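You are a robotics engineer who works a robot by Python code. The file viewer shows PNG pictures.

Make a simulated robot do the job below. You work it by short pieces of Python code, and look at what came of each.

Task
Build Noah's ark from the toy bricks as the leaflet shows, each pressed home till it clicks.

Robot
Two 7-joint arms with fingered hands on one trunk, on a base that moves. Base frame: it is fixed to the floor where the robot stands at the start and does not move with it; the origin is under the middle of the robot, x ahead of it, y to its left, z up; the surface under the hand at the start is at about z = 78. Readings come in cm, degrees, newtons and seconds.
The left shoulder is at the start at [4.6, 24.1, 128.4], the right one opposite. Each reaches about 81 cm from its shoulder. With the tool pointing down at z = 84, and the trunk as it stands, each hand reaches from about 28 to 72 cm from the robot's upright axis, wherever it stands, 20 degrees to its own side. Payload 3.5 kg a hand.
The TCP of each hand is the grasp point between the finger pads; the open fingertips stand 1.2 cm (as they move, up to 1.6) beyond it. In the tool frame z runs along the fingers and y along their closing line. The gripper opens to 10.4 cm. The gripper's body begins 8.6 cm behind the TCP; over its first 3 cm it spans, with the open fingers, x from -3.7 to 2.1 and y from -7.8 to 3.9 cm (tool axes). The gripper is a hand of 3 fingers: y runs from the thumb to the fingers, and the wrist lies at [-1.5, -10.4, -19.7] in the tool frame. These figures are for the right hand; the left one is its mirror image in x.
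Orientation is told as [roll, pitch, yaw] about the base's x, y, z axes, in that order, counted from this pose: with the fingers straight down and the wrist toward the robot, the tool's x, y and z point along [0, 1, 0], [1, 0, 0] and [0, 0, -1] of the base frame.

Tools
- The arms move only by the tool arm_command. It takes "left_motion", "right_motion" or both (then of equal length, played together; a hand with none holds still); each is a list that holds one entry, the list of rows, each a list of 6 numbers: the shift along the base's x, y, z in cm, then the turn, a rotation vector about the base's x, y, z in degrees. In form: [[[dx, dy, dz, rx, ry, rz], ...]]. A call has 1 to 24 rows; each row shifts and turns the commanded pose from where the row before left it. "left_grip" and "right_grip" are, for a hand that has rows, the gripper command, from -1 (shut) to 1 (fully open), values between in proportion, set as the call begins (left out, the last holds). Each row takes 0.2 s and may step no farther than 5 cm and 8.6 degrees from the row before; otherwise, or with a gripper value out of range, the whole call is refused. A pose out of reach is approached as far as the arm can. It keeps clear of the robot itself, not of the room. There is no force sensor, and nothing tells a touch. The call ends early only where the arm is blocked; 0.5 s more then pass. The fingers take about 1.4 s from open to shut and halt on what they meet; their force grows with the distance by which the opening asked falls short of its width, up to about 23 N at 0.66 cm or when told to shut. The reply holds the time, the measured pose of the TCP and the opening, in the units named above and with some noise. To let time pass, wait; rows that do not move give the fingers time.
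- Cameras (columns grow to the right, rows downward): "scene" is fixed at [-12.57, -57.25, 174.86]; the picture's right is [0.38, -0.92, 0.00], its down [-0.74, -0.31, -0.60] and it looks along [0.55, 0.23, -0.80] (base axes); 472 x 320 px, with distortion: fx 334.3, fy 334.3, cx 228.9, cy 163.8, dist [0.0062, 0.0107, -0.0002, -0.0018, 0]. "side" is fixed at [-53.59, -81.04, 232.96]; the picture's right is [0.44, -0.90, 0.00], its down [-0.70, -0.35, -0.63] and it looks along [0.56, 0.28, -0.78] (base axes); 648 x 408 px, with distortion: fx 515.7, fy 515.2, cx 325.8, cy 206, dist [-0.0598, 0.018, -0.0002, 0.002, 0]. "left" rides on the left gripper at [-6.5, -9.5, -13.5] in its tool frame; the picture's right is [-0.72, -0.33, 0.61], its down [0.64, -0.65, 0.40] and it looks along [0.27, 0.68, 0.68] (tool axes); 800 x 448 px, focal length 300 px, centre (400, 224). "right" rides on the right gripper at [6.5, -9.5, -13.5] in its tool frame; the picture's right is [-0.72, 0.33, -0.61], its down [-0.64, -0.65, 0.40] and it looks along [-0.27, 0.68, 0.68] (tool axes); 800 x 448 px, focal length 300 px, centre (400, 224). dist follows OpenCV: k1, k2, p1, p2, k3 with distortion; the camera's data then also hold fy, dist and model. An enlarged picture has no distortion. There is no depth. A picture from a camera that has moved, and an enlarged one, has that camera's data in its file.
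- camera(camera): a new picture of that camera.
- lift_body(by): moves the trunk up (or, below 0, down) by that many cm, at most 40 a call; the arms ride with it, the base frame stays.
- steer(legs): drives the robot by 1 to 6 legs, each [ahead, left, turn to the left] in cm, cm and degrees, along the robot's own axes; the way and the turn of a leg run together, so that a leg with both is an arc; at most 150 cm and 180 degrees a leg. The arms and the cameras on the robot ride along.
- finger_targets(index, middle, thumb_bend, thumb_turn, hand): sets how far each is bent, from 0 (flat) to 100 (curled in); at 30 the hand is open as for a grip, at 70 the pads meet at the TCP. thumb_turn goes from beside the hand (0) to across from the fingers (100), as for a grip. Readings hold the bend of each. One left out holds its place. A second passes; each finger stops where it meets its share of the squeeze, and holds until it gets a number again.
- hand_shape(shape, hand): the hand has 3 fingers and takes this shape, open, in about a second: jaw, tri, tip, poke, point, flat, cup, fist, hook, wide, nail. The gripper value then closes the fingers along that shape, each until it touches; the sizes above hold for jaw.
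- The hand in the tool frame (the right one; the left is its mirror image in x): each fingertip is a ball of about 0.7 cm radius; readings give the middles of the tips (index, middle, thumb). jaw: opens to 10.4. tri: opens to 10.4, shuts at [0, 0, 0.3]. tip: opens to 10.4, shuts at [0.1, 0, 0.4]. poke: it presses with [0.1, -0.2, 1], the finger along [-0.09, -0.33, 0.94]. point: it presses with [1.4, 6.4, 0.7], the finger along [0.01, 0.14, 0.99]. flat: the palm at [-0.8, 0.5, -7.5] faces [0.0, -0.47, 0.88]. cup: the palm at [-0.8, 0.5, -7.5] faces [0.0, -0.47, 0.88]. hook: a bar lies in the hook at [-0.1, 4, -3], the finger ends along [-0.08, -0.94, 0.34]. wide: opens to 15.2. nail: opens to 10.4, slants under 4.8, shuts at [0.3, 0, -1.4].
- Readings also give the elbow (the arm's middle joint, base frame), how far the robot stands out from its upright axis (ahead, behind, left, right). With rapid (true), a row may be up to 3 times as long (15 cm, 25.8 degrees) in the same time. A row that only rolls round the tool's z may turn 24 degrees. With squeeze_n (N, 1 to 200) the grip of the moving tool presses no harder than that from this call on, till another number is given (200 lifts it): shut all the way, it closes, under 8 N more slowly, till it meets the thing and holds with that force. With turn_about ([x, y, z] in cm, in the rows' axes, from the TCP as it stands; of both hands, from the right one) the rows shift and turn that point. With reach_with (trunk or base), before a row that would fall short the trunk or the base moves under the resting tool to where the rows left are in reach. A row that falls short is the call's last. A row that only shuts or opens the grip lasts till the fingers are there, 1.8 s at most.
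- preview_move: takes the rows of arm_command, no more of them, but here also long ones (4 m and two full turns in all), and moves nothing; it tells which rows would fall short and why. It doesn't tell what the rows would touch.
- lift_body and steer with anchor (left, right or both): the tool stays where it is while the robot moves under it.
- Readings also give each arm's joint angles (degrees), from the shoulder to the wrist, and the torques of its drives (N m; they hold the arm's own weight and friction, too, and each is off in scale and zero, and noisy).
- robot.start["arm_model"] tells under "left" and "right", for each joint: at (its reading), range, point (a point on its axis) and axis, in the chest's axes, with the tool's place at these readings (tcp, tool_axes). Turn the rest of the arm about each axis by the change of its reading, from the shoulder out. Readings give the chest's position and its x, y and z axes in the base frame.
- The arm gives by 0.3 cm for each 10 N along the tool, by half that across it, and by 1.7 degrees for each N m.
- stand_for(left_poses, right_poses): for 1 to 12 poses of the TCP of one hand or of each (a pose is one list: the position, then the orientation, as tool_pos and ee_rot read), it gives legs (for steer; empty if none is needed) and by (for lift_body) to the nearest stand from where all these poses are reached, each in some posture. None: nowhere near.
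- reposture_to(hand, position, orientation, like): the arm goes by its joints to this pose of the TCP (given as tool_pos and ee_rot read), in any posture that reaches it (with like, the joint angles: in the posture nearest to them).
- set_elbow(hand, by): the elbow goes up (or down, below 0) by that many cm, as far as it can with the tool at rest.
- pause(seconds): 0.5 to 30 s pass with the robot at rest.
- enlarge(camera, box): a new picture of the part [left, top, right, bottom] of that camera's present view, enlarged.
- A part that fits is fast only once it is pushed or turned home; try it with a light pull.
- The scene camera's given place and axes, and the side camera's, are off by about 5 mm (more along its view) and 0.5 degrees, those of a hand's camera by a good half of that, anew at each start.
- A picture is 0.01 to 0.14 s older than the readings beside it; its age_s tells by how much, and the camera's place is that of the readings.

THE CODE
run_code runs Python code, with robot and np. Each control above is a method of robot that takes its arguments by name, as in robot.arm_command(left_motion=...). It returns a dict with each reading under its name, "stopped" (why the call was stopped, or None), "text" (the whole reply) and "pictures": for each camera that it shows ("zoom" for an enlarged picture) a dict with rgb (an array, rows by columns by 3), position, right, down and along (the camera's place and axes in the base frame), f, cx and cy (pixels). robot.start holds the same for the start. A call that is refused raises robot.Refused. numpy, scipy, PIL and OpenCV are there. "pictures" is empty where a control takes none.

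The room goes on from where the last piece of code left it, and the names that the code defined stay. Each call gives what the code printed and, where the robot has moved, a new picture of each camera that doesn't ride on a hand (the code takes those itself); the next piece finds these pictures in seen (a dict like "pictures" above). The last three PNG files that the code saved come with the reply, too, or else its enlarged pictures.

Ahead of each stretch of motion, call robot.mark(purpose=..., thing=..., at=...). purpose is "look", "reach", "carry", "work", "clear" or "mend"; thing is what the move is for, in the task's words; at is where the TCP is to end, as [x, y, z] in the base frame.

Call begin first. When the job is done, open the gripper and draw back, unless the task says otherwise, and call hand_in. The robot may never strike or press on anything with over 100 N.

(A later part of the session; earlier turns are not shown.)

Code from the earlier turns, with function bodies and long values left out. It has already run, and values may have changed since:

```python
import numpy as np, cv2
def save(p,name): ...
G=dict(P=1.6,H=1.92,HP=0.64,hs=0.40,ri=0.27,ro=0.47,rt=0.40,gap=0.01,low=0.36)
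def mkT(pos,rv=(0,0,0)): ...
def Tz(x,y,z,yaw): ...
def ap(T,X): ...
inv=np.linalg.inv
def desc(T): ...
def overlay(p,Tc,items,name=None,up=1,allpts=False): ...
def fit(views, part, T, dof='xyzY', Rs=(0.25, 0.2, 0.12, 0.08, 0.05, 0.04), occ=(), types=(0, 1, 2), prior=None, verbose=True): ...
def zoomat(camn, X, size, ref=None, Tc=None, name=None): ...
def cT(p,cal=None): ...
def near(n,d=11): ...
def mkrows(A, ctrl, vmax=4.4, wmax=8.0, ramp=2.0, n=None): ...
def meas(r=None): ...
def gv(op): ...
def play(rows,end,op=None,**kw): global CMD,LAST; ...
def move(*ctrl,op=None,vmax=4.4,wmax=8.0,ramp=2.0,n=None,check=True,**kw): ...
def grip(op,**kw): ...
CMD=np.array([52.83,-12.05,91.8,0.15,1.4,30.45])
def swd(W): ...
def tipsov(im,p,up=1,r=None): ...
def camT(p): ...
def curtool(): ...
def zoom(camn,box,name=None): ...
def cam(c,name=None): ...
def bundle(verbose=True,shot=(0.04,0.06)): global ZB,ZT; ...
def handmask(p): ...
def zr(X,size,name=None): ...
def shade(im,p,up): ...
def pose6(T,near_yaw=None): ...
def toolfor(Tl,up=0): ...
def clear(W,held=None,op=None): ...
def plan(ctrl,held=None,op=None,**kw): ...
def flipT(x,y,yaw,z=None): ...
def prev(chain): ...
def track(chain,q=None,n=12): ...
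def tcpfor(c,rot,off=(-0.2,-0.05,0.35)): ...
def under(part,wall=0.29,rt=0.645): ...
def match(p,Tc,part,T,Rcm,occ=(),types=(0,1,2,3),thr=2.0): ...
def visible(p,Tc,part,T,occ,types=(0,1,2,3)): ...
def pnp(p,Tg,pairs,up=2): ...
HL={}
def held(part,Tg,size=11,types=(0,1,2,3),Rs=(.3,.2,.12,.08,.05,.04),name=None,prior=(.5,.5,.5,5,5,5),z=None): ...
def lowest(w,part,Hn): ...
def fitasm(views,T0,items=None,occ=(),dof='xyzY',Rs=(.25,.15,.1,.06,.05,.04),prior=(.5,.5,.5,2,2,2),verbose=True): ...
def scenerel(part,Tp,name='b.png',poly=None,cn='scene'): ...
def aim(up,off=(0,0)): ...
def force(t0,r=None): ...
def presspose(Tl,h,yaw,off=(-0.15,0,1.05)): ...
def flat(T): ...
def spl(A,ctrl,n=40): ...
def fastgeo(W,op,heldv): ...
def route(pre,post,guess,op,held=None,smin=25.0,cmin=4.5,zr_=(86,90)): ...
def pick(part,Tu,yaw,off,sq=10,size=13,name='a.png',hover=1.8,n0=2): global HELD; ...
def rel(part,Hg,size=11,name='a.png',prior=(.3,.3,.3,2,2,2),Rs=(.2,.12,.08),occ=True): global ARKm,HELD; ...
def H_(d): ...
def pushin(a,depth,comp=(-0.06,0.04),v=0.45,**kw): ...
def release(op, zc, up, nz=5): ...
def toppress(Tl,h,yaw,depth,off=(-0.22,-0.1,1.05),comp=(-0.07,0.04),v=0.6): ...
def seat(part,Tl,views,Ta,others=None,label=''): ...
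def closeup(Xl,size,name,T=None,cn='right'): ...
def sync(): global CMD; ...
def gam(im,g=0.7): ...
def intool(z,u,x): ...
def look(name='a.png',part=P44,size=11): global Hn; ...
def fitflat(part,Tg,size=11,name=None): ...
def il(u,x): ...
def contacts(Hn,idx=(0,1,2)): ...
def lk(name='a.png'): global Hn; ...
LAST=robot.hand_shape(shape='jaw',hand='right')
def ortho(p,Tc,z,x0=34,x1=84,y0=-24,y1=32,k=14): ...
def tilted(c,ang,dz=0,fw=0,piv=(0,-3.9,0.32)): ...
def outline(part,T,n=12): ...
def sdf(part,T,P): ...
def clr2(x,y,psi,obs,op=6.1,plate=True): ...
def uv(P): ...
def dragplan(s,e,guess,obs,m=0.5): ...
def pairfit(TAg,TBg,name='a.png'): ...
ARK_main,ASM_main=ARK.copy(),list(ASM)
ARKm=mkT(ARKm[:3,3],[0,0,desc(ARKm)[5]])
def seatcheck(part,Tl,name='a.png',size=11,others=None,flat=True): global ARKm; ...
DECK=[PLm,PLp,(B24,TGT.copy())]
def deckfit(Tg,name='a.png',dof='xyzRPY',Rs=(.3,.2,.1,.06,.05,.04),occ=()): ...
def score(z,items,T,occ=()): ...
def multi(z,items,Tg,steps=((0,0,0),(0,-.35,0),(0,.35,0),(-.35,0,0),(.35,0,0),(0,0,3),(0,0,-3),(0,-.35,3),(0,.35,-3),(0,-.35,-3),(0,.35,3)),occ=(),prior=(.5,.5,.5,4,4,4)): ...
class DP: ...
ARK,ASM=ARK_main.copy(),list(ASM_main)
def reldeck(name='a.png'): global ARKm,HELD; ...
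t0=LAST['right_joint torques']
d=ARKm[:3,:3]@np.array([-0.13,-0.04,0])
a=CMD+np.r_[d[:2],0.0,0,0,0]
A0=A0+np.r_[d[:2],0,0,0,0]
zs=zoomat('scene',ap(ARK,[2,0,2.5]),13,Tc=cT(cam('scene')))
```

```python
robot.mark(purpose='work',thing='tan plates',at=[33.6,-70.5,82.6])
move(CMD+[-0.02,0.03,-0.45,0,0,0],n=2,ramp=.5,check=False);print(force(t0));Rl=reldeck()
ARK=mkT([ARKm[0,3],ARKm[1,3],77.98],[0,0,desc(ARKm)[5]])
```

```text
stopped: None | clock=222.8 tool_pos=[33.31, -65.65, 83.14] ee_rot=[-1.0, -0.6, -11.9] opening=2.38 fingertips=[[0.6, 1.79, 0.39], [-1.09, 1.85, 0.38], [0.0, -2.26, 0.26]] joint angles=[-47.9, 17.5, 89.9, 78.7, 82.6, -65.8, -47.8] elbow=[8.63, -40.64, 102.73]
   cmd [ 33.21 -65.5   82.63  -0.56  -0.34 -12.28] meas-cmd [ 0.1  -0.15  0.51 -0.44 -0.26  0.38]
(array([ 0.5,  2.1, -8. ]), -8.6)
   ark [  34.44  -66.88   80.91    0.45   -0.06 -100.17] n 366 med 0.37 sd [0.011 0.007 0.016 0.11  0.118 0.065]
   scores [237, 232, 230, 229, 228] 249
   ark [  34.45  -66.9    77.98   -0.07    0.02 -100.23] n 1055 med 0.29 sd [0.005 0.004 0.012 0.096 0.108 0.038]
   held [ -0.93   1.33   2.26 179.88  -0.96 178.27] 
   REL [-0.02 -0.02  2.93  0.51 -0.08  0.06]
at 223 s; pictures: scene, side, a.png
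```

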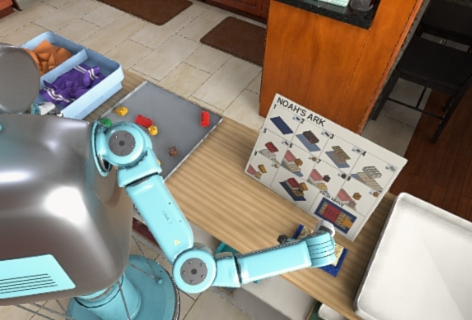

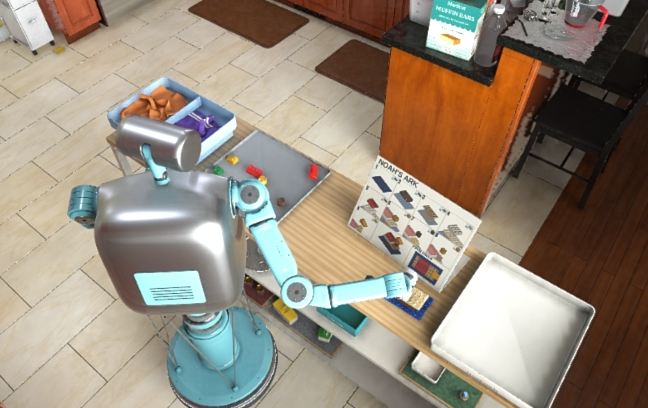

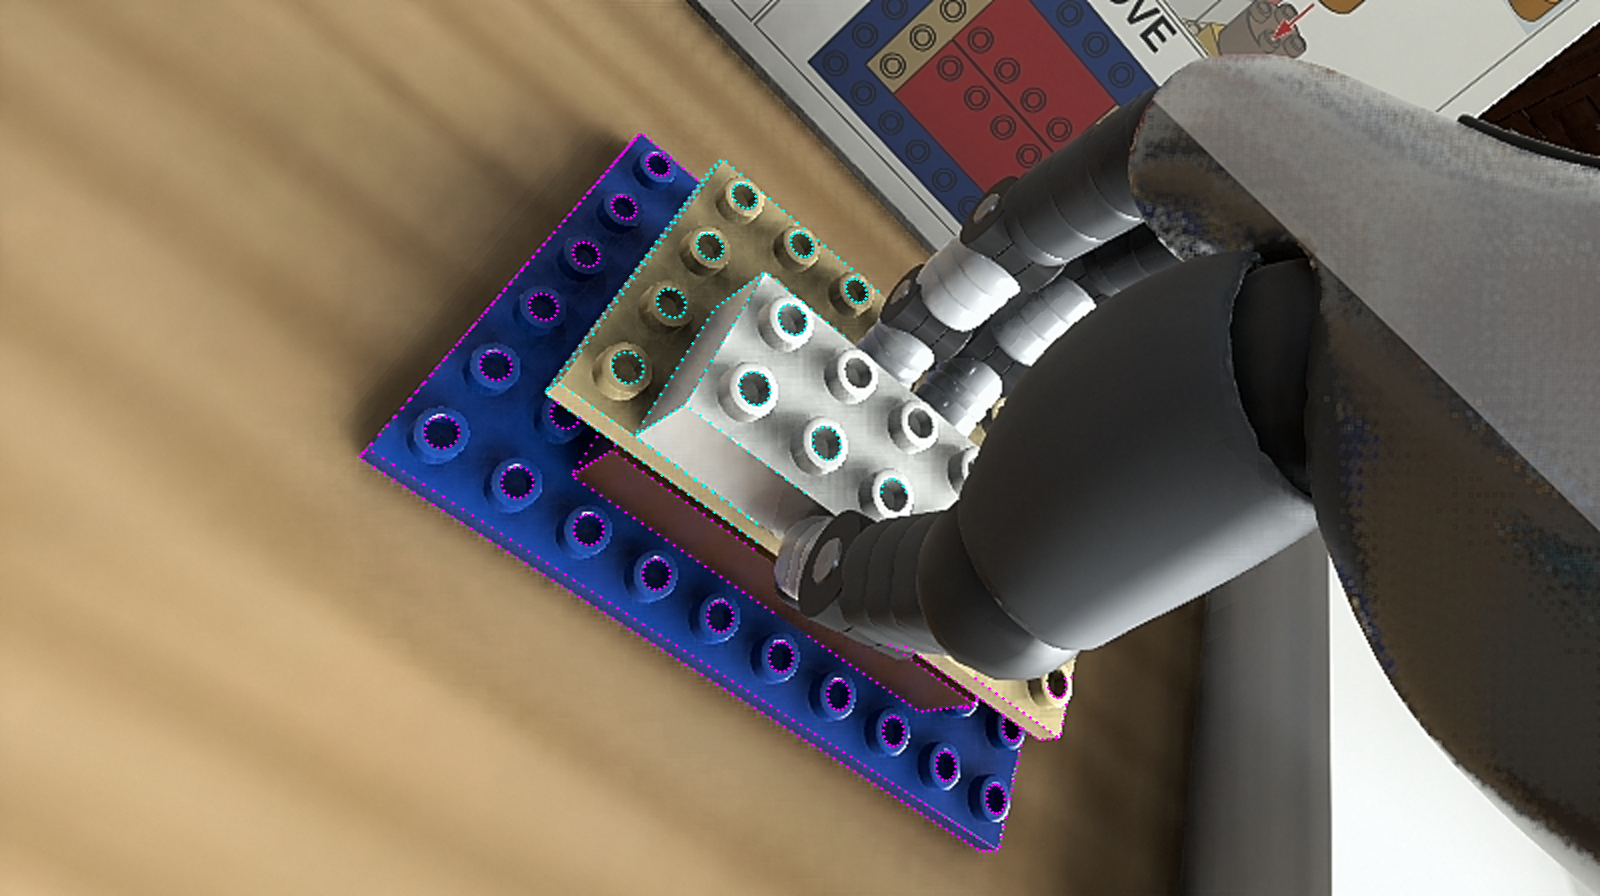

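```python
DT=Tz(0,0,2.56,0);psiA=desc(ARK)[5]+90
def pp_(X,Y,Z,psi=None,off=(0,0,1.05)): return tcpfor(ap(ARK,[X,Y,Z+G['hs']]),[0,0,psiA if psi is None else psi],off)
P1=pp_(3.65,0.0,3.17);print(P1)
A0=CMD+[0.05,-0.05,0,0,0,0]
release(4.4,83.1,[A0*[1,1,0,1,1,1]+[0,0,85.2,0,0,0],pp_(2.8,-0.9,3.17)+[0,0,3.0,0,0,0]],nz=2)
move(P1+[0,0,2.0,0,0,0],P1+[0,0,0.8,0,0,0],op=0,n=5,ramp=1.5,squeeze_n=200);t0=LAST['right_joint torques']
def deckseat(name='a.png'):
    global ARKm
    cam('right');z2_=zr(ap(ARK,[0,0,2]),17);HL.update(z2=z2_);oc=[(q,ARK@DT@Tl) for q,Tl in DECK]
    Ta=fitasm([(z2_,cT(z2_))],ARK,items=ASM_main,occ=oc,dof='xyY',Rs=(.5,.35,.25),verbose=False);Ta=fitasm([(z2_,cT(z2_))],Ta,items=ASM_main,occ=oc,dof='xyzRPY',prior=(.5,.5,.5,.15,.15,2));ARKm=Ta
    al=[(q,Ta@Tl) for q,Tl in ASM_main]+[(q,Ta@DT@Tl) for q,Tl in DECK];ov=[]
    for i,(q,Tl) in enumerate(DECK):
        T=fit([(z2_,cT(z2_))],q,Ta@Tz(0,0,.15,0)@DT@Tl,dof='zRP',types=(0,1),Rs=(.25,.15,.1,.06,.05),occ=[a for k,a in enumerate(al) if k!=3+i],prior=(1,1,1,5,5,5),verbose=False);Rl=inv(Ta)@T
        gp=ap(Rl,np.c_[q.studs,np.zeros(len(q.studs))]);Z=(DT@Tl)[2,3];cs=[(-1,-1),(-1,1),(1,-1),(1,1)]
        print('   ',['plate-','plate+','white'][i],desc(Rl),'gaps at corners (-x-y,-x+y,+x-y,+x+y)',[round(float(gp[np.argmax(q.studs@np.array(c)),2]-Z),2) for c in cs]);ov.append((q,T))
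    save(overlay(z2_,cT(z2_),ov,None,2),name);print('    TCP in ark',np.round(ap(inv(Ta),meas()[:3]),2))
deckseat()
```

```text
[ 33.80351186 -70.48731796  82.605        0.           0.         -10.23      ]
stopped: None | clock=223.4 tool_pos=[33.3, -65.66, 83.19] ee_rot=[-0.8, -0.4, -12.0] opening=2.38 fingertips=[[0.6, 1.79, 0.39], [-1.09, 1.85, 0.38], [0.0, -2.26, 0.26]] joint angles=[-48.1, 17.5, 90.0, 78.7, 82.7, -66.0, -47.7] elbow=[8.13, -40.75, 102.6]
   cmd [ 33.26 -65.55  83.1   -0.56  -0.34 -12.28] meas-cmd [ 0.04 -0.11  0.09 -0.24 -0.06  0.28]
stopped: None | clock=226.4 tool_pos=[32.88, -69.56, 85.43] ee_rot=[-0.1, -0.1, -9.9] opening=4.22 fingertips=[[0.53, 2.92, 0.39], [-1.13, 2.89, 0.39], [0.0, -3.03, 0.34]] joint angles=[-51.1, 26.1, 93.9, 64.1, 87.7, -70.4, -55.8] elbow=[10.88, -43.25, 104.96]
   cmd [ 33.07 -69.49  85.6    0.     0.   -10.23] meas-cmd [-0.19 -0.07 -0.17 -0.1  -0.1   0.33]
stopped: None | clock=227.9 tool_pos=[33.82, -70.57, 83.44] ee_rot=[-0.1, -0.1, -9.9] opening=0.67 fingertips=[[0.6, 0.69, 0.43], [-1.08, 0.82, 0.43], [0.0, -1.36, 0.22]] joint angles=[-48.9, 29.4, 92.5, 57.0, 87.4, -68.9, -60.0] elbow=[12.93, -44.21, 104.71]
   cmd [ 33.8  -70.49  83.4    0.     0.   -10.23] meas-cmd [ 0.02 -0.08  0.03 -0.1  -0.1   0.33]
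   ark [  34.38  -66.89   78.     -0.16    0.12 -100.25] n 538 med 0.25 sd [0.006 0.004 0.016 0.155 0.128 0.049]
    plate- [-3.2  -0.    2.9   0.47 -0.32 -0.  ] gaps at corners (-x-y,-x+y,+x-y,+x+y) [0.31, 0.35, 0.34, 0.38]
    plate+ [ 3.2  -0.    2.93  0.75 -0.14  0.  ] gaps at corners (-x-y,-x+y,+x-y,+x+y) [0.33, 0.39, 0.34, 0.4]
    white [-1.6  -1.6   3.52  0.57 -0.6  -0.  ] gaps at corners (-x-y,-x+y,+x-y,+x+y) [0.29, 0.3, 0.34, 0.35]
    TCP in ark [3.71 0.09 5.45]
at 228 s; pictures: scene, side, a.png
```

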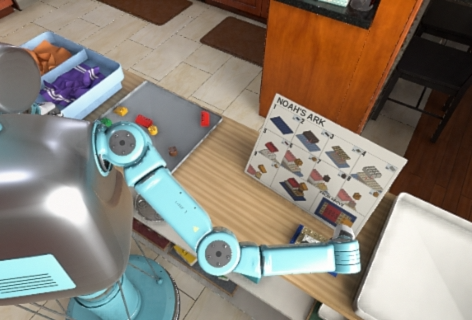

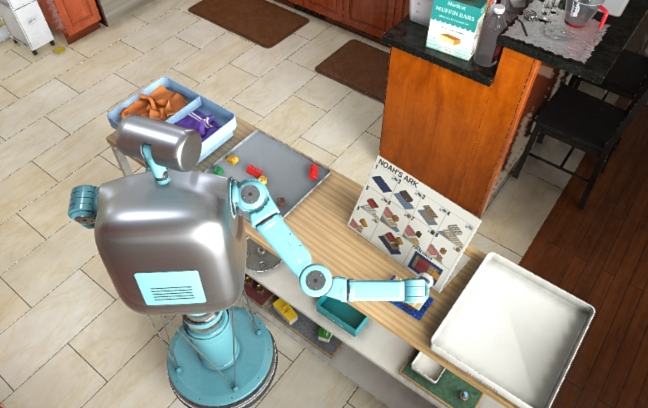

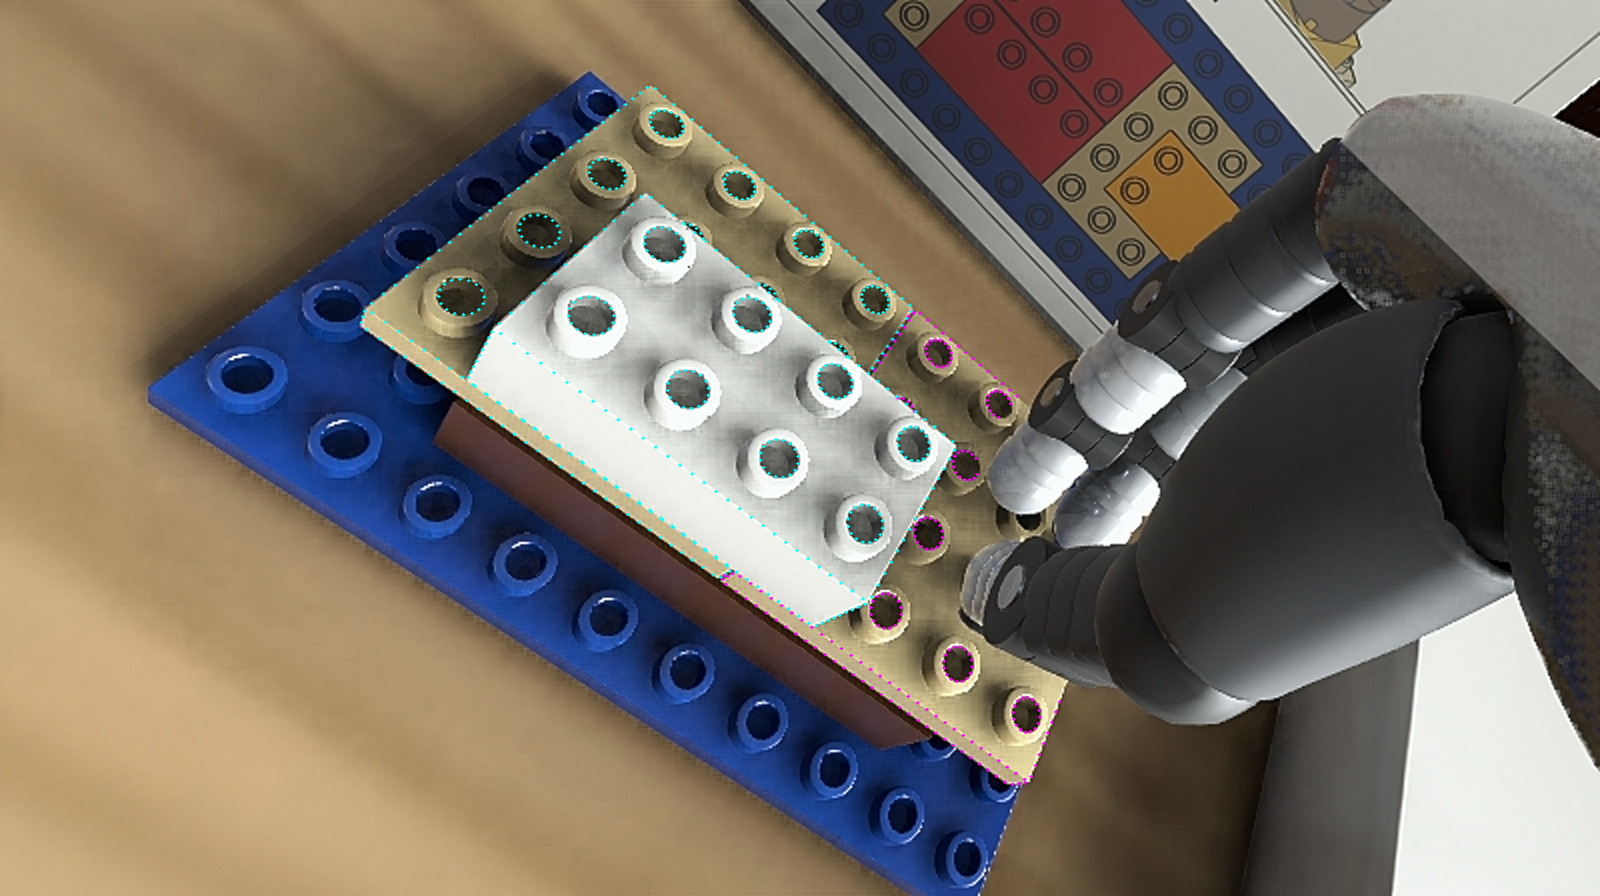

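```python
def press(P,depth,comp=(-0.15,-0.08),v=0.6,pre=0):
    d=ARK[:3,:3]@np.array([comp[0],comp[1],0])*depth
    r2,W2=mkrows(CMD,[P+[0,0,0.2,0,0,0],P+np.r_[d[:2],-depth,0,0,0]],vmax=v,ramp=1);play([[0.]*6]*pre+r2,W2[-1]);print('   force',force(t0))
    if LAST['stopped']: sync()
press(P1,2.8,pre=1);deckseat()
```

```text
stopped: stopped in row 9 (right hand): the arm was blocked; the commanded pose is now the measured one | clock=230.5 tool_pos=[33.98, -70.72, 82.38] ee_rot=[-1.0, -0.9, -9.9] opening=0.01 fingertips=[[0.58, -0.09, 0.28], [-0.98, 0.1, 0.34], [-0.24, -0.05, -0.01]] joint angles=[-47.3, 29.3, 91.9, 56.1, 86.9, -67.4, -61.7] elbow=[13.29, -43.93, 104.31]
   cmd [ 33.66 -70.03  79.81   0.     0.   -10.23] meas-cmd [ 0.32 -0.69  2.57 -1.   -0.9   0.33]
clock: 230.5
left_tool_pos: [35.64, 24.66, 92.08]
left_ee_rot: [-0.1, 0.1, 30.4]
left_opening: 10.36
left_shape: jaw
left_bend: [30.0, 30.0, 30.0, 97.0]
left_fingertips: [[-0.58, 5.77, 0.31], [1.13, 5.9, 0.42], [0.03, -5.95, 0.2]]
left_joint angles: [21.9, -7.5, -34.9, 132.7, -21.0, -115.3, 21.3]
left_joint torques: [5.34, -3.77, -0.43, 2.57, -0.1, 0.54, 0.0]
left_elbow: [8.83, 22.96, 89.89]
right_tool_pos: [33.98, -70.72, 82.38]
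right_ee_rot: [-1.0, -0.9, -9.9]
right_opening: 0.01
right_shape: jaw
right_bend: [72.0, 72.0, 73.0, 100.0]
right_fingertips: [[0.58, -0.09, 0.28], [-0.98, 0.1, 0.34], [-0.24, -0.05, -0.01]]
right_joint angles: [-47.3, 29.3, 91.9, 56.1, 86.9, -67.4, -61.7]
right_joint torques: [-7.64, 6.48, 3.12, 3.19, 0.2, -0.12, -0.1]
right_elbow: [13.29, -43.93, 104.31]
right joints allow a turn about the tool's z of: [170.0, -20.0]
trunk travel left (down, up): [-27.9, 47.5]
robot x, y, heading: [3.84, -1.52, 30.5]
stands out: [48.1, 24.0, 30.1, 79.0]
chest position: [8.46, 1.22, 118.5]
chest axes: [[0.8536, 0.5002, -0.1452], [-0.5057, 0.8627, -0.0011], [0.1247, 0.0743, 0.9894]]
stopped in row 9 (right hand): the arm was blocked; the commanded pose is now the measured one
   force (array([ 1.9, -0.4, -4.4]), -2.8)
sync [ 0.1   0.1  -0.18]
   ark [ 34.54 -66.93  77.96   0.08   0.1  -99.95] n 474 med 0.24 sd [0.006 0.004 0.016 0.156 0.168 0.05 ]
    plate- [-3.2   0.    2.94  6.84  3.5   0.22] gaps at corners (-x-y,-x+y,+x-y,+x+y) [0.24, 0.81, -0.06, 0.52]
    plate+ [ 3.2  -0.    2.67  0.12  3.95 -0.  ] gaps at corners (-x-y,-x+y,+x-y,+x+y) [0.28, 0.29, -0.06, -0.05]
    white [-1.6  -1.6   3.65  0.5   4.03  0.01] gaps at corners (-x-y,-x+y,+x-y,+x+y) [0.61, 0.62, 0.27, 0.28]
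    TCP in ark [3.83 0.11 4.42]
at 230 s; pictures: scene, side, a.png
```

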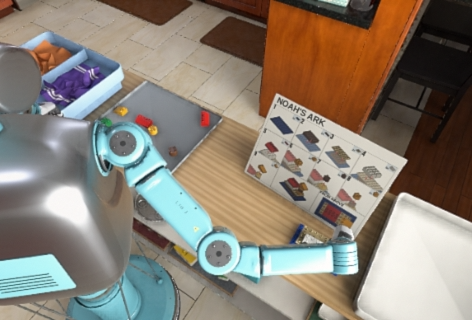

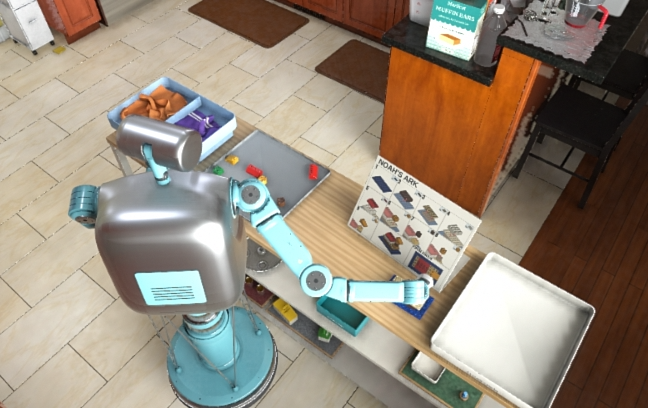

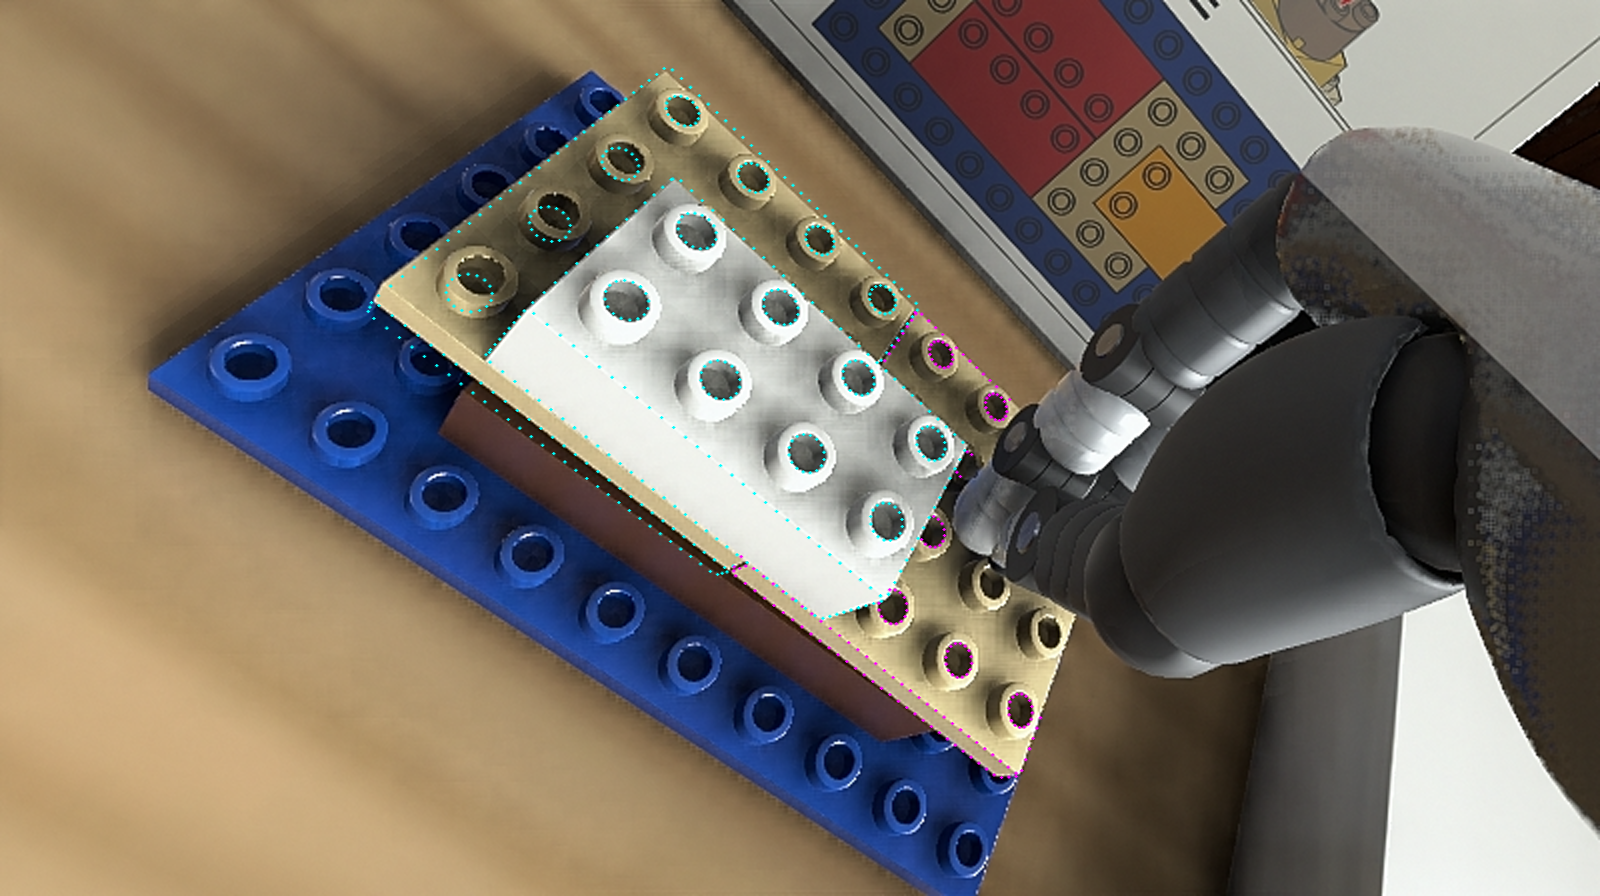

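```python
ARK=mkT([ARKm[0,3],ARKm[1,3],77.98],[0,0,desc(ARKm)[5]]);psiA=desc(ARK)[5]+90
P2=pp_(-3.3,-0.85,5.09);print(P2)
up=CMD.copy();up[2]=86.0;up[3:]=P2[3:]
move(up,P2+[0,0,2.0,0,0,0],P2+[0,0,1.1,0,0,0],vmax=2.5,ramp=1.5);t0=LAST['right_joint torques']
press(P2,2.45,comp=(-0.08,-0.04));deckseat()
```

```text
[ 34.27309678 -63.52885158  84.525        0.           0.          -9.95      ]
stopped: None | clock=232.0 tool_pos=[34.23, -63.58, 85.7] ee_rot=[-0.1, 0.0, -10.0] opening=0.01 fingertips=[[0.62, -0.15, 0.2], [-1.28, 0.16, 0.32], [-0.36, 0.11, -0.02]] joint angles=[-50.0, 16.5, 90.7, 86.0, 83.1, -68.6, -42.5] elbow=[7.42, -40.6, 103.39]
   cmd [ 34.27 -63.53  85.62   0.     0.    -9.95] meas-cmd [-0.04 -0.05  0.08 -0.1   0.   -0.05]
stopped: None | clock=233.8 tool_pos=[34.37, -63.44, 84.56] ee_rot=[-0.7, -1.0, -10.0] opening=0.01 fingertips=[[0.62, -0.29, 0.24], [-1.16, 0.06, 0.14], [-0.34, 0.03, -0.03]] joint angles=[-48.3, 16.2, 89.4, 84.7, 82.4, -66.7, -44.5] elbow=[7.79, -40.02, 102.68]
   cmd [ 34.21 -63.32  82.08   0.     0.    -9.95] meas-cmd [ 0.16 -0.12  2.48 -0.7  -1.   -0.05]
   force (array([  4.5,  -2.6, -45.2]), -41.3)
   ark [  34.6   -66.71   78.02   -0.05   -0.05 -100.07] n 542 med 0.3 sd [0.007 0.008 0.017 0.142 0.148 0.05 ]
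    plate- [-3.2   0.    2.66  0.76 -1.87 -0.01] gaps at corners (-x-y,-x+y,+x-y,+x+y) [-0.01, 0.06, 0.15, 0.21]
    plate+ [3.2  0.   2.67 1.26 2.25 0.03] gaps at corners (-x-y,-x+y,+x-y,+x+y) [0.15, 0.26, -0.04, 0.07]
    white [-1.6  -1.6   3.32  0.88 -2.17 -0.02] gaps at corners (-x-y,-x+y,+x-y,+x+y) [0.02, 0.04, 0.2, 0.23]
    TCP in ark [-3.18 -0.81  6.54]
at 234 s; pictures: scene, side, a.png
```

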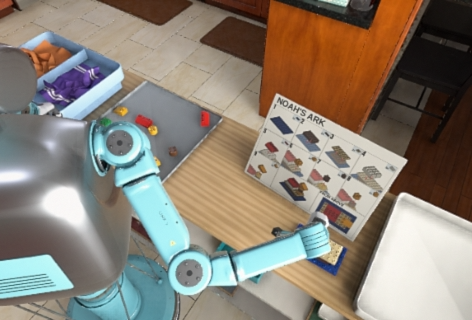

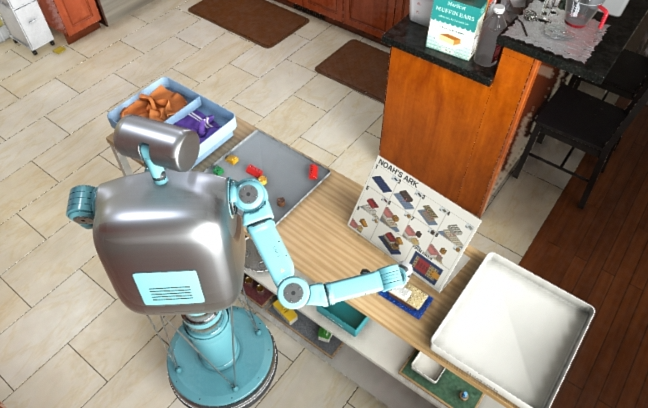

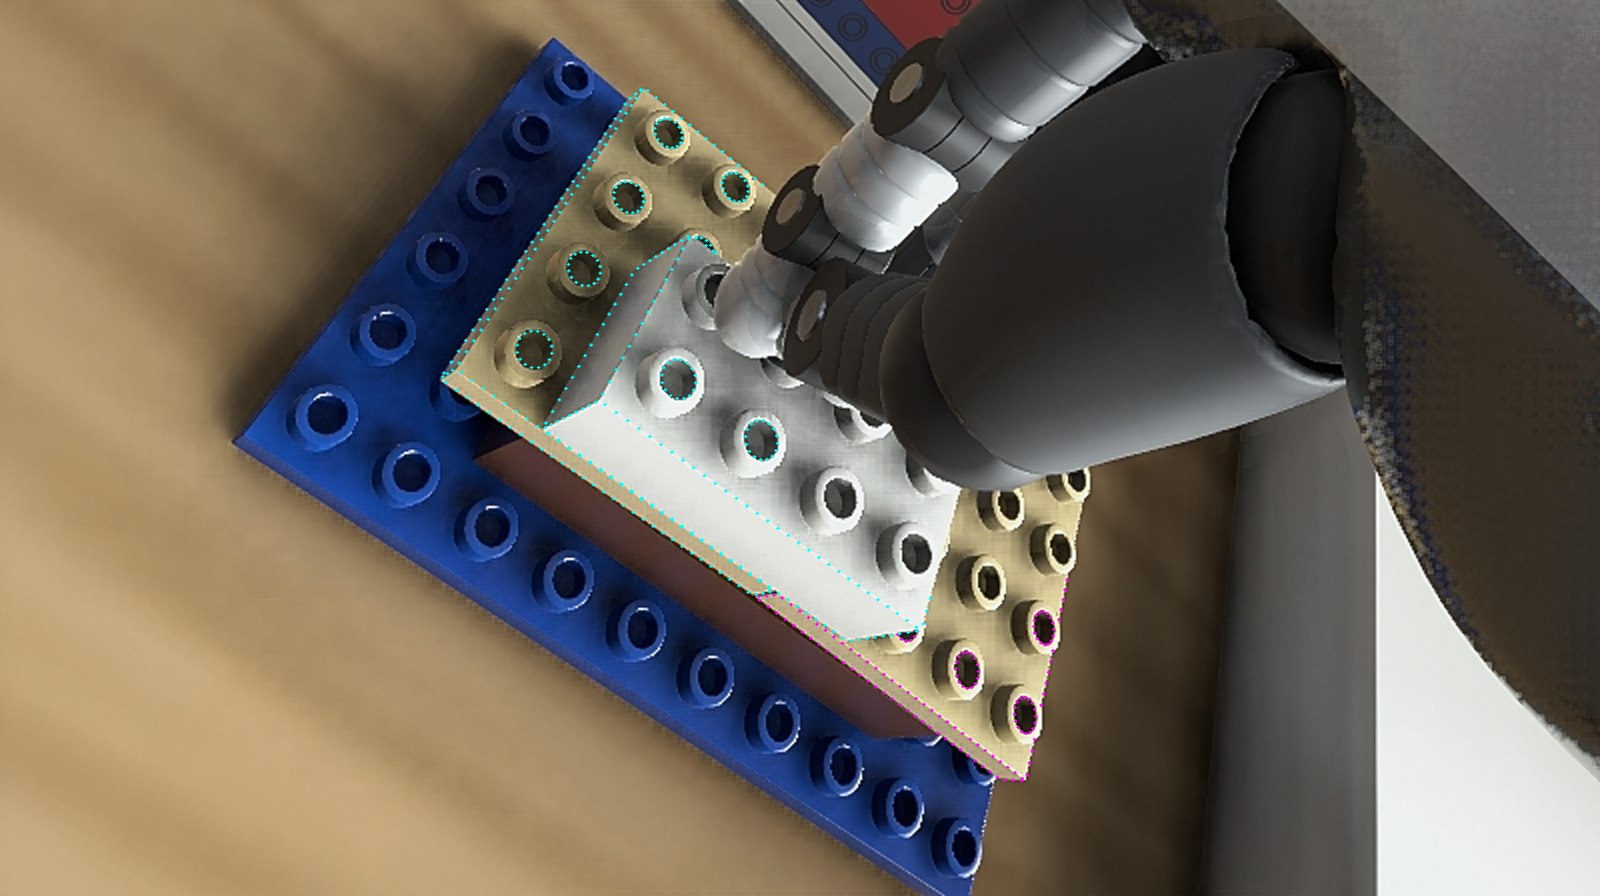

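```python
ARK=mkT([ARKm[0,3],ARKm[1,3],77.98],[0,0,desc(ARKm)[5]]);psiA=desc(ARK)[5]+90
P3=pp_(-0.35,-0.8,5.09)
up=CMD.copy();up[:2]=P2[:2];up[2]=85.5
move(up,up+[0,0,.1,0,0,0],P3+[0,0,1.0,0,0,0],P3+[0,0,0.7,0,0,0],vmax=1.8,ramp=1.2);t0=LAST['right_joint torques']
press(P3,2.5,comp=(-0.05,-0.04));deckseat()
```

```text
stopped: None | clock=235.3 tool_pos=[33.79, -66.29, 85.31] ee_rot=[0.1, -0.1, -10.0] opening=0.01 fingertips=[[0.63, -0.21, 0.21], [-1.16, 0.13, 0.24], [-0.26, 0.15, 0.03]] joint angles=[-50.2, 20.7, 91.7, 76.5, 85.3, -69.1, -48.3] elbow=[9.22, -42.0, 104.28]
   cmd [ 33.87 -66.23  85.22   0.     0.   -10.07] meas-cmd [-0.08 -0.06  0.08  0.1  -0.1   0.07]
stopped: None | clock=236.9 tool_pos=[34.12, -66.29, 84.51] ee_rot=[-0.8, -1.2, -10.1] opening=0.01 fingertips=[[0.62, -0.52, 0.09], [-1.23, -0.14, 0.11], [-0.29, -0.04, 0.02]] joint angles=[-48.7, 20.9, 90.8, 74.8, 84.7, -67.3, -50.2] elbow=[9.85, -41.85, 103.32]
   cmd [ 33.8  -66.09  82.02   0.     0.   -10.07] meas-cmd [ 0.32 -0.2   2.48 -0.8  -1.2  -0.03]
   force (array([  6.1,   0.8, -46.6]), -42.9)
   ark [  34.63  -66.71   78.03    0.11    0.09 -100.1 ] n 488 med 0.26 sd [0.007 0.006 0.017 0.157 0.165 0.051]
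    plate- [-3.2  -0.    2.65  1.47 -0.34 -0.  ] gaps at corners (-x-y,-x+y,+x-y,+x+y) [0.01, 0.14, 0.04, 0.16]
    plate+ [ 3.2  -0.    2.67  2.07  0.12  0.01] gaps at corners (-x-y,-x+y,+x-y,+x+y) [0.03, 0.21, 0.02, 0.2]
    white [-1.6  -1.6   3.23  1.91 -0.21  0.  ] gaps at corners (-x-y,-x+y,+x-y,+x+y) [-0.01, 0.04, 0.01, 0.06]
    TCP in ark [-0.33 -0.56  6.48]
at 237 s; pictures: scene, side, a.png
```

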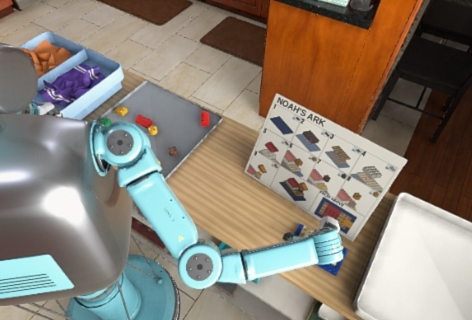

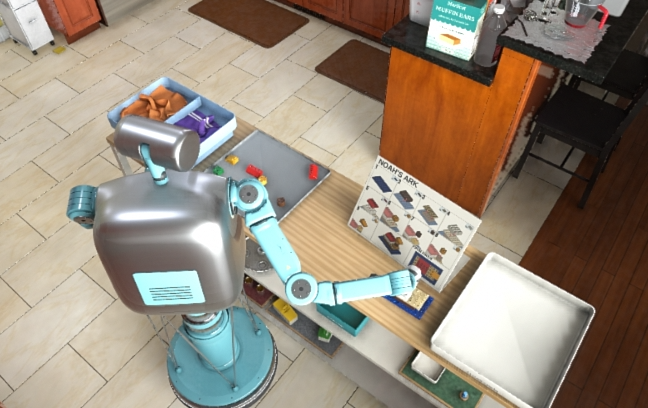

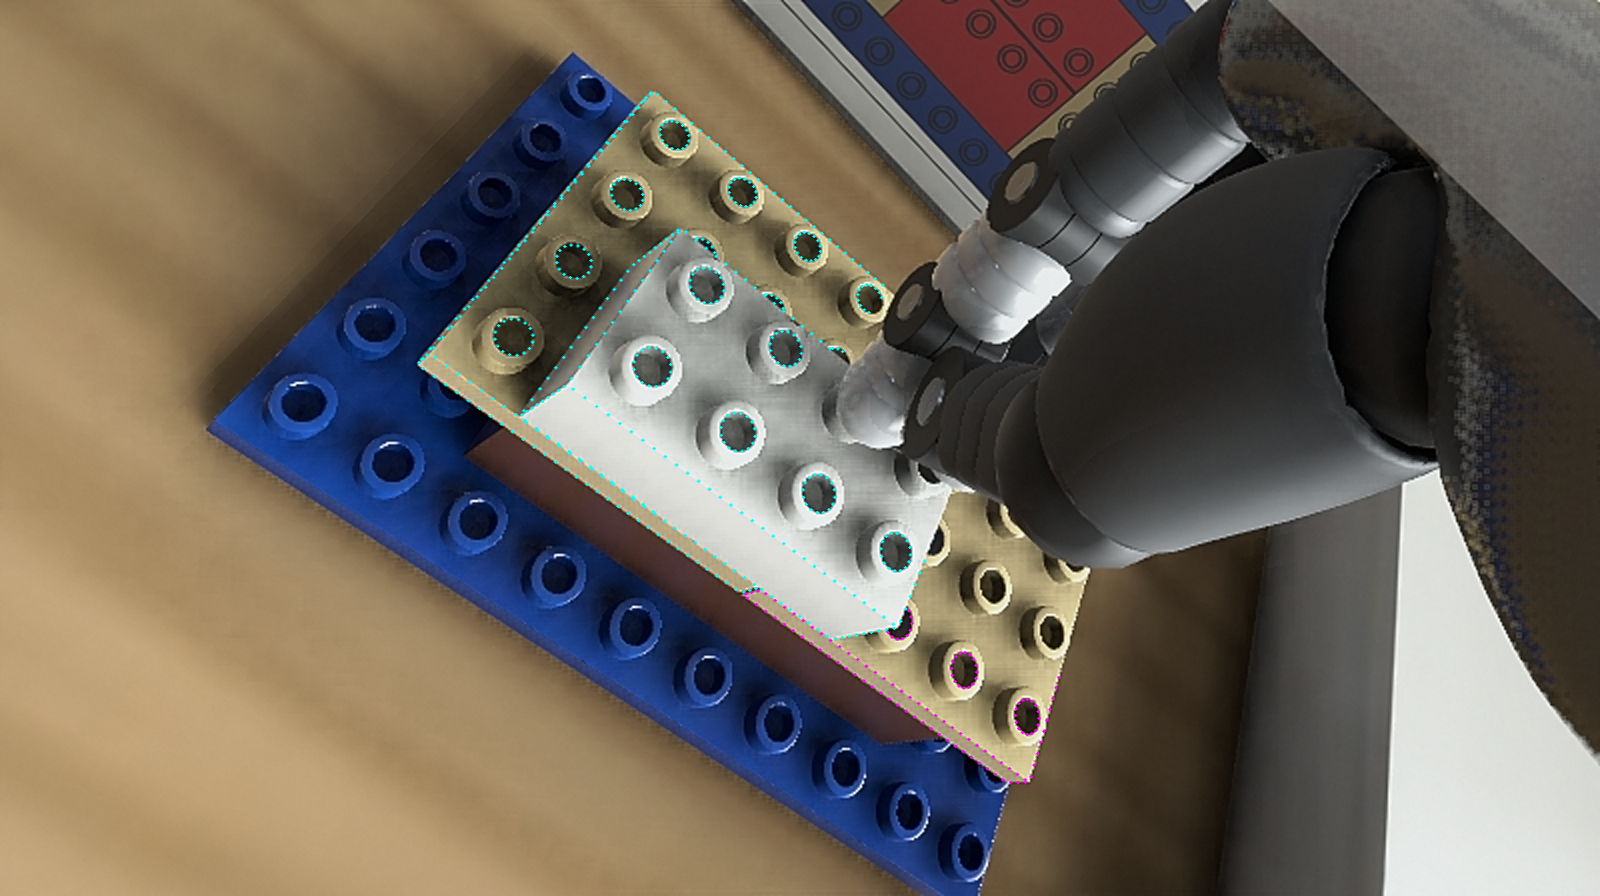

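```python
z2=HL['z2']
for x in(.4,.55,.7): print(x,'thumb IP',intool(z2,(932/2,405/2),x))
for x in(1.3,1.45):print('index DIP',intool(z2,(912/2,305/2),x),'PIP',intool(z2,(1020/2,182/2),x))
z=zr(ap(curtool(),[0,0,0]),5);save(cv2.resize(gam(z['rgb']),None,fx=2,fy=2,interpolation=cv2.INTER_CUBIC),'a.png')
```

```text
0.4 thumb IP [ 0.4  -0.88 -1.19]
0.55 thumb IP [ 0.55 -1.09 -1.49]
0.7 thumb IP [ 0.7  -1.29 -1.78]
index DIP [ 1.3   0.41 -1.03] PIP [ 1.3   2.22 -2.74]
index DIP [ 1.45  0.14 -1.38] PIP [ 1.45  1.89 -3.04]
at 237 s; pictures: a.png
```

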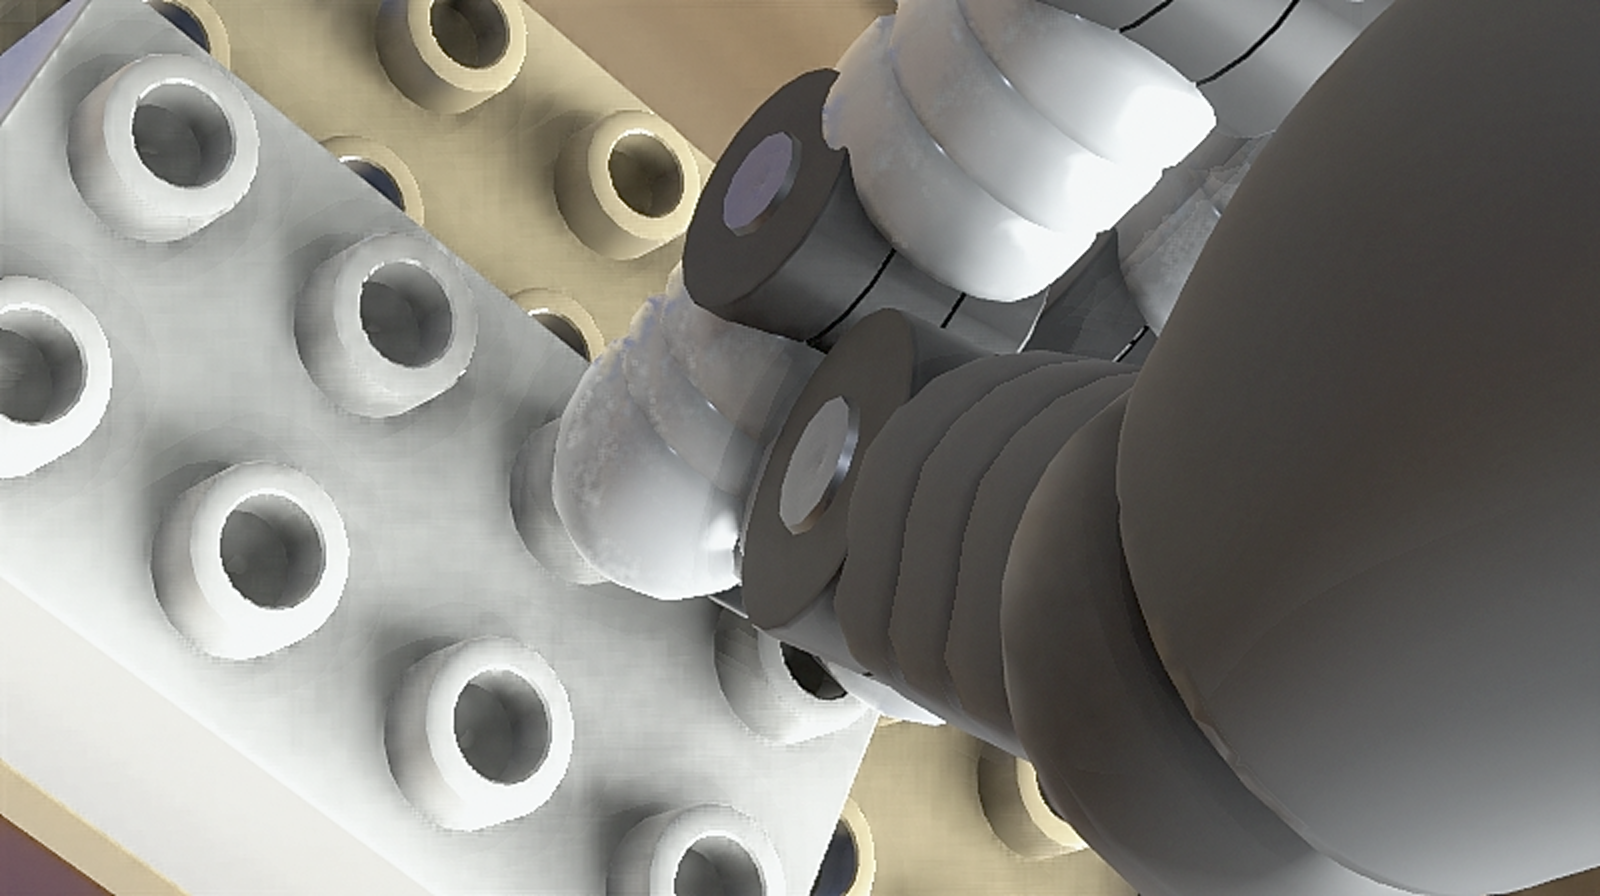

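```python
ARK=mkT([ARKm[0,3],ARKm[1,3],77.98],[0,0,desc(ARKm)[5]]);psiA=desc(ARK)[5]+90
P4=pp_(2.35,1.75,3.17)
up=CMD.copy();up[:2]=P3[:2];up[2]=85.6
move(up,up+[0,0,.2,0,0,0],P4+[0,0,2.9,0,0,0],P4+[0,0,0.8,0,0,0],vmax=2.0,ramp=1.2);t0=LAST['right_joint torques']
press(P4,2.4,comp=(-0.05,-0.04));deckseat('a.png')
```

```text
stopped: None | clock=238.5 tool_pos=[35.88, -69.38, 83.4] ee_rot=[0.1, -0.1, -10.0] opening=0.01 fingertips=[[0.62, -0.2, 0.15], [-1.2, 0.05, 0.19], [-0.25, 0.16, -0.03]] joint angles=[-47.9, 29.0, 90.6, 61.9, 85.7, -67.6, -54.9] elbow=[13.12, -44.04, 104.36]
   cmd [ 35.94 -69.33  83.4    0.     0.   -10.1 ] meas-cmd [-0.06 -0.05 -0.    0.1  -0.1   0.1 ]
stopped: None | clock=240.1 tool_pos=[36.01, -69.43, 82.23] ee_rot=[-1.1, -1.0, -9.9] opening=0.01 fingertips=[[0.62, -0.2, 0.15], [-1.16, -0.05, 0.08], [-0.23, 0.1, -0.07]] joint angles=[-45.8, 28.9, 89.5, 60.3, 85.1, -65.5, -57.6] elbow=[13.45, -43.46, 103.44]
   cmd [ 35.87 -69.19  80.2    0.     0.   -10.1 ] meas-cmd [ 0.14 -0.24  2.03 -1.1  -1.    0.2 ]
   force (array([  8.1,  -2.6, -39.5]), -32.2)
   ark [  34.58  -66.91   78.01   -0.29    0.08 -100.01] n 511 med 0.28 sd [0.005 0.005 0.016 0.16  0.13  0.043]
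    plate- [-3.2   0.    2.65  1.43 -0.35 -0.  ] gaps at corners (-x-y,-x+y,+x-y,+x+y) [0.02, 0.14, 0.05, 0.17]
    plate+ [ 3.2   0.    2.58  0.24 -0.08 -0.  ] gaps at corners (-x-y,-x+y,+x-y,+x+y) [0.0, 0.02, 0.01, 0.03]
    white [-1.6  -1.6   3.24  1.73 -0.25 -0.  ] gaps at corners (-x-y,-x+y,+x-y,+x+y) [0.01, 0.05, 0.03, 0.08]
    TCP in ark [2.23 1.83 4.23]
at 240 s; pictures: scene, side, a.png
```

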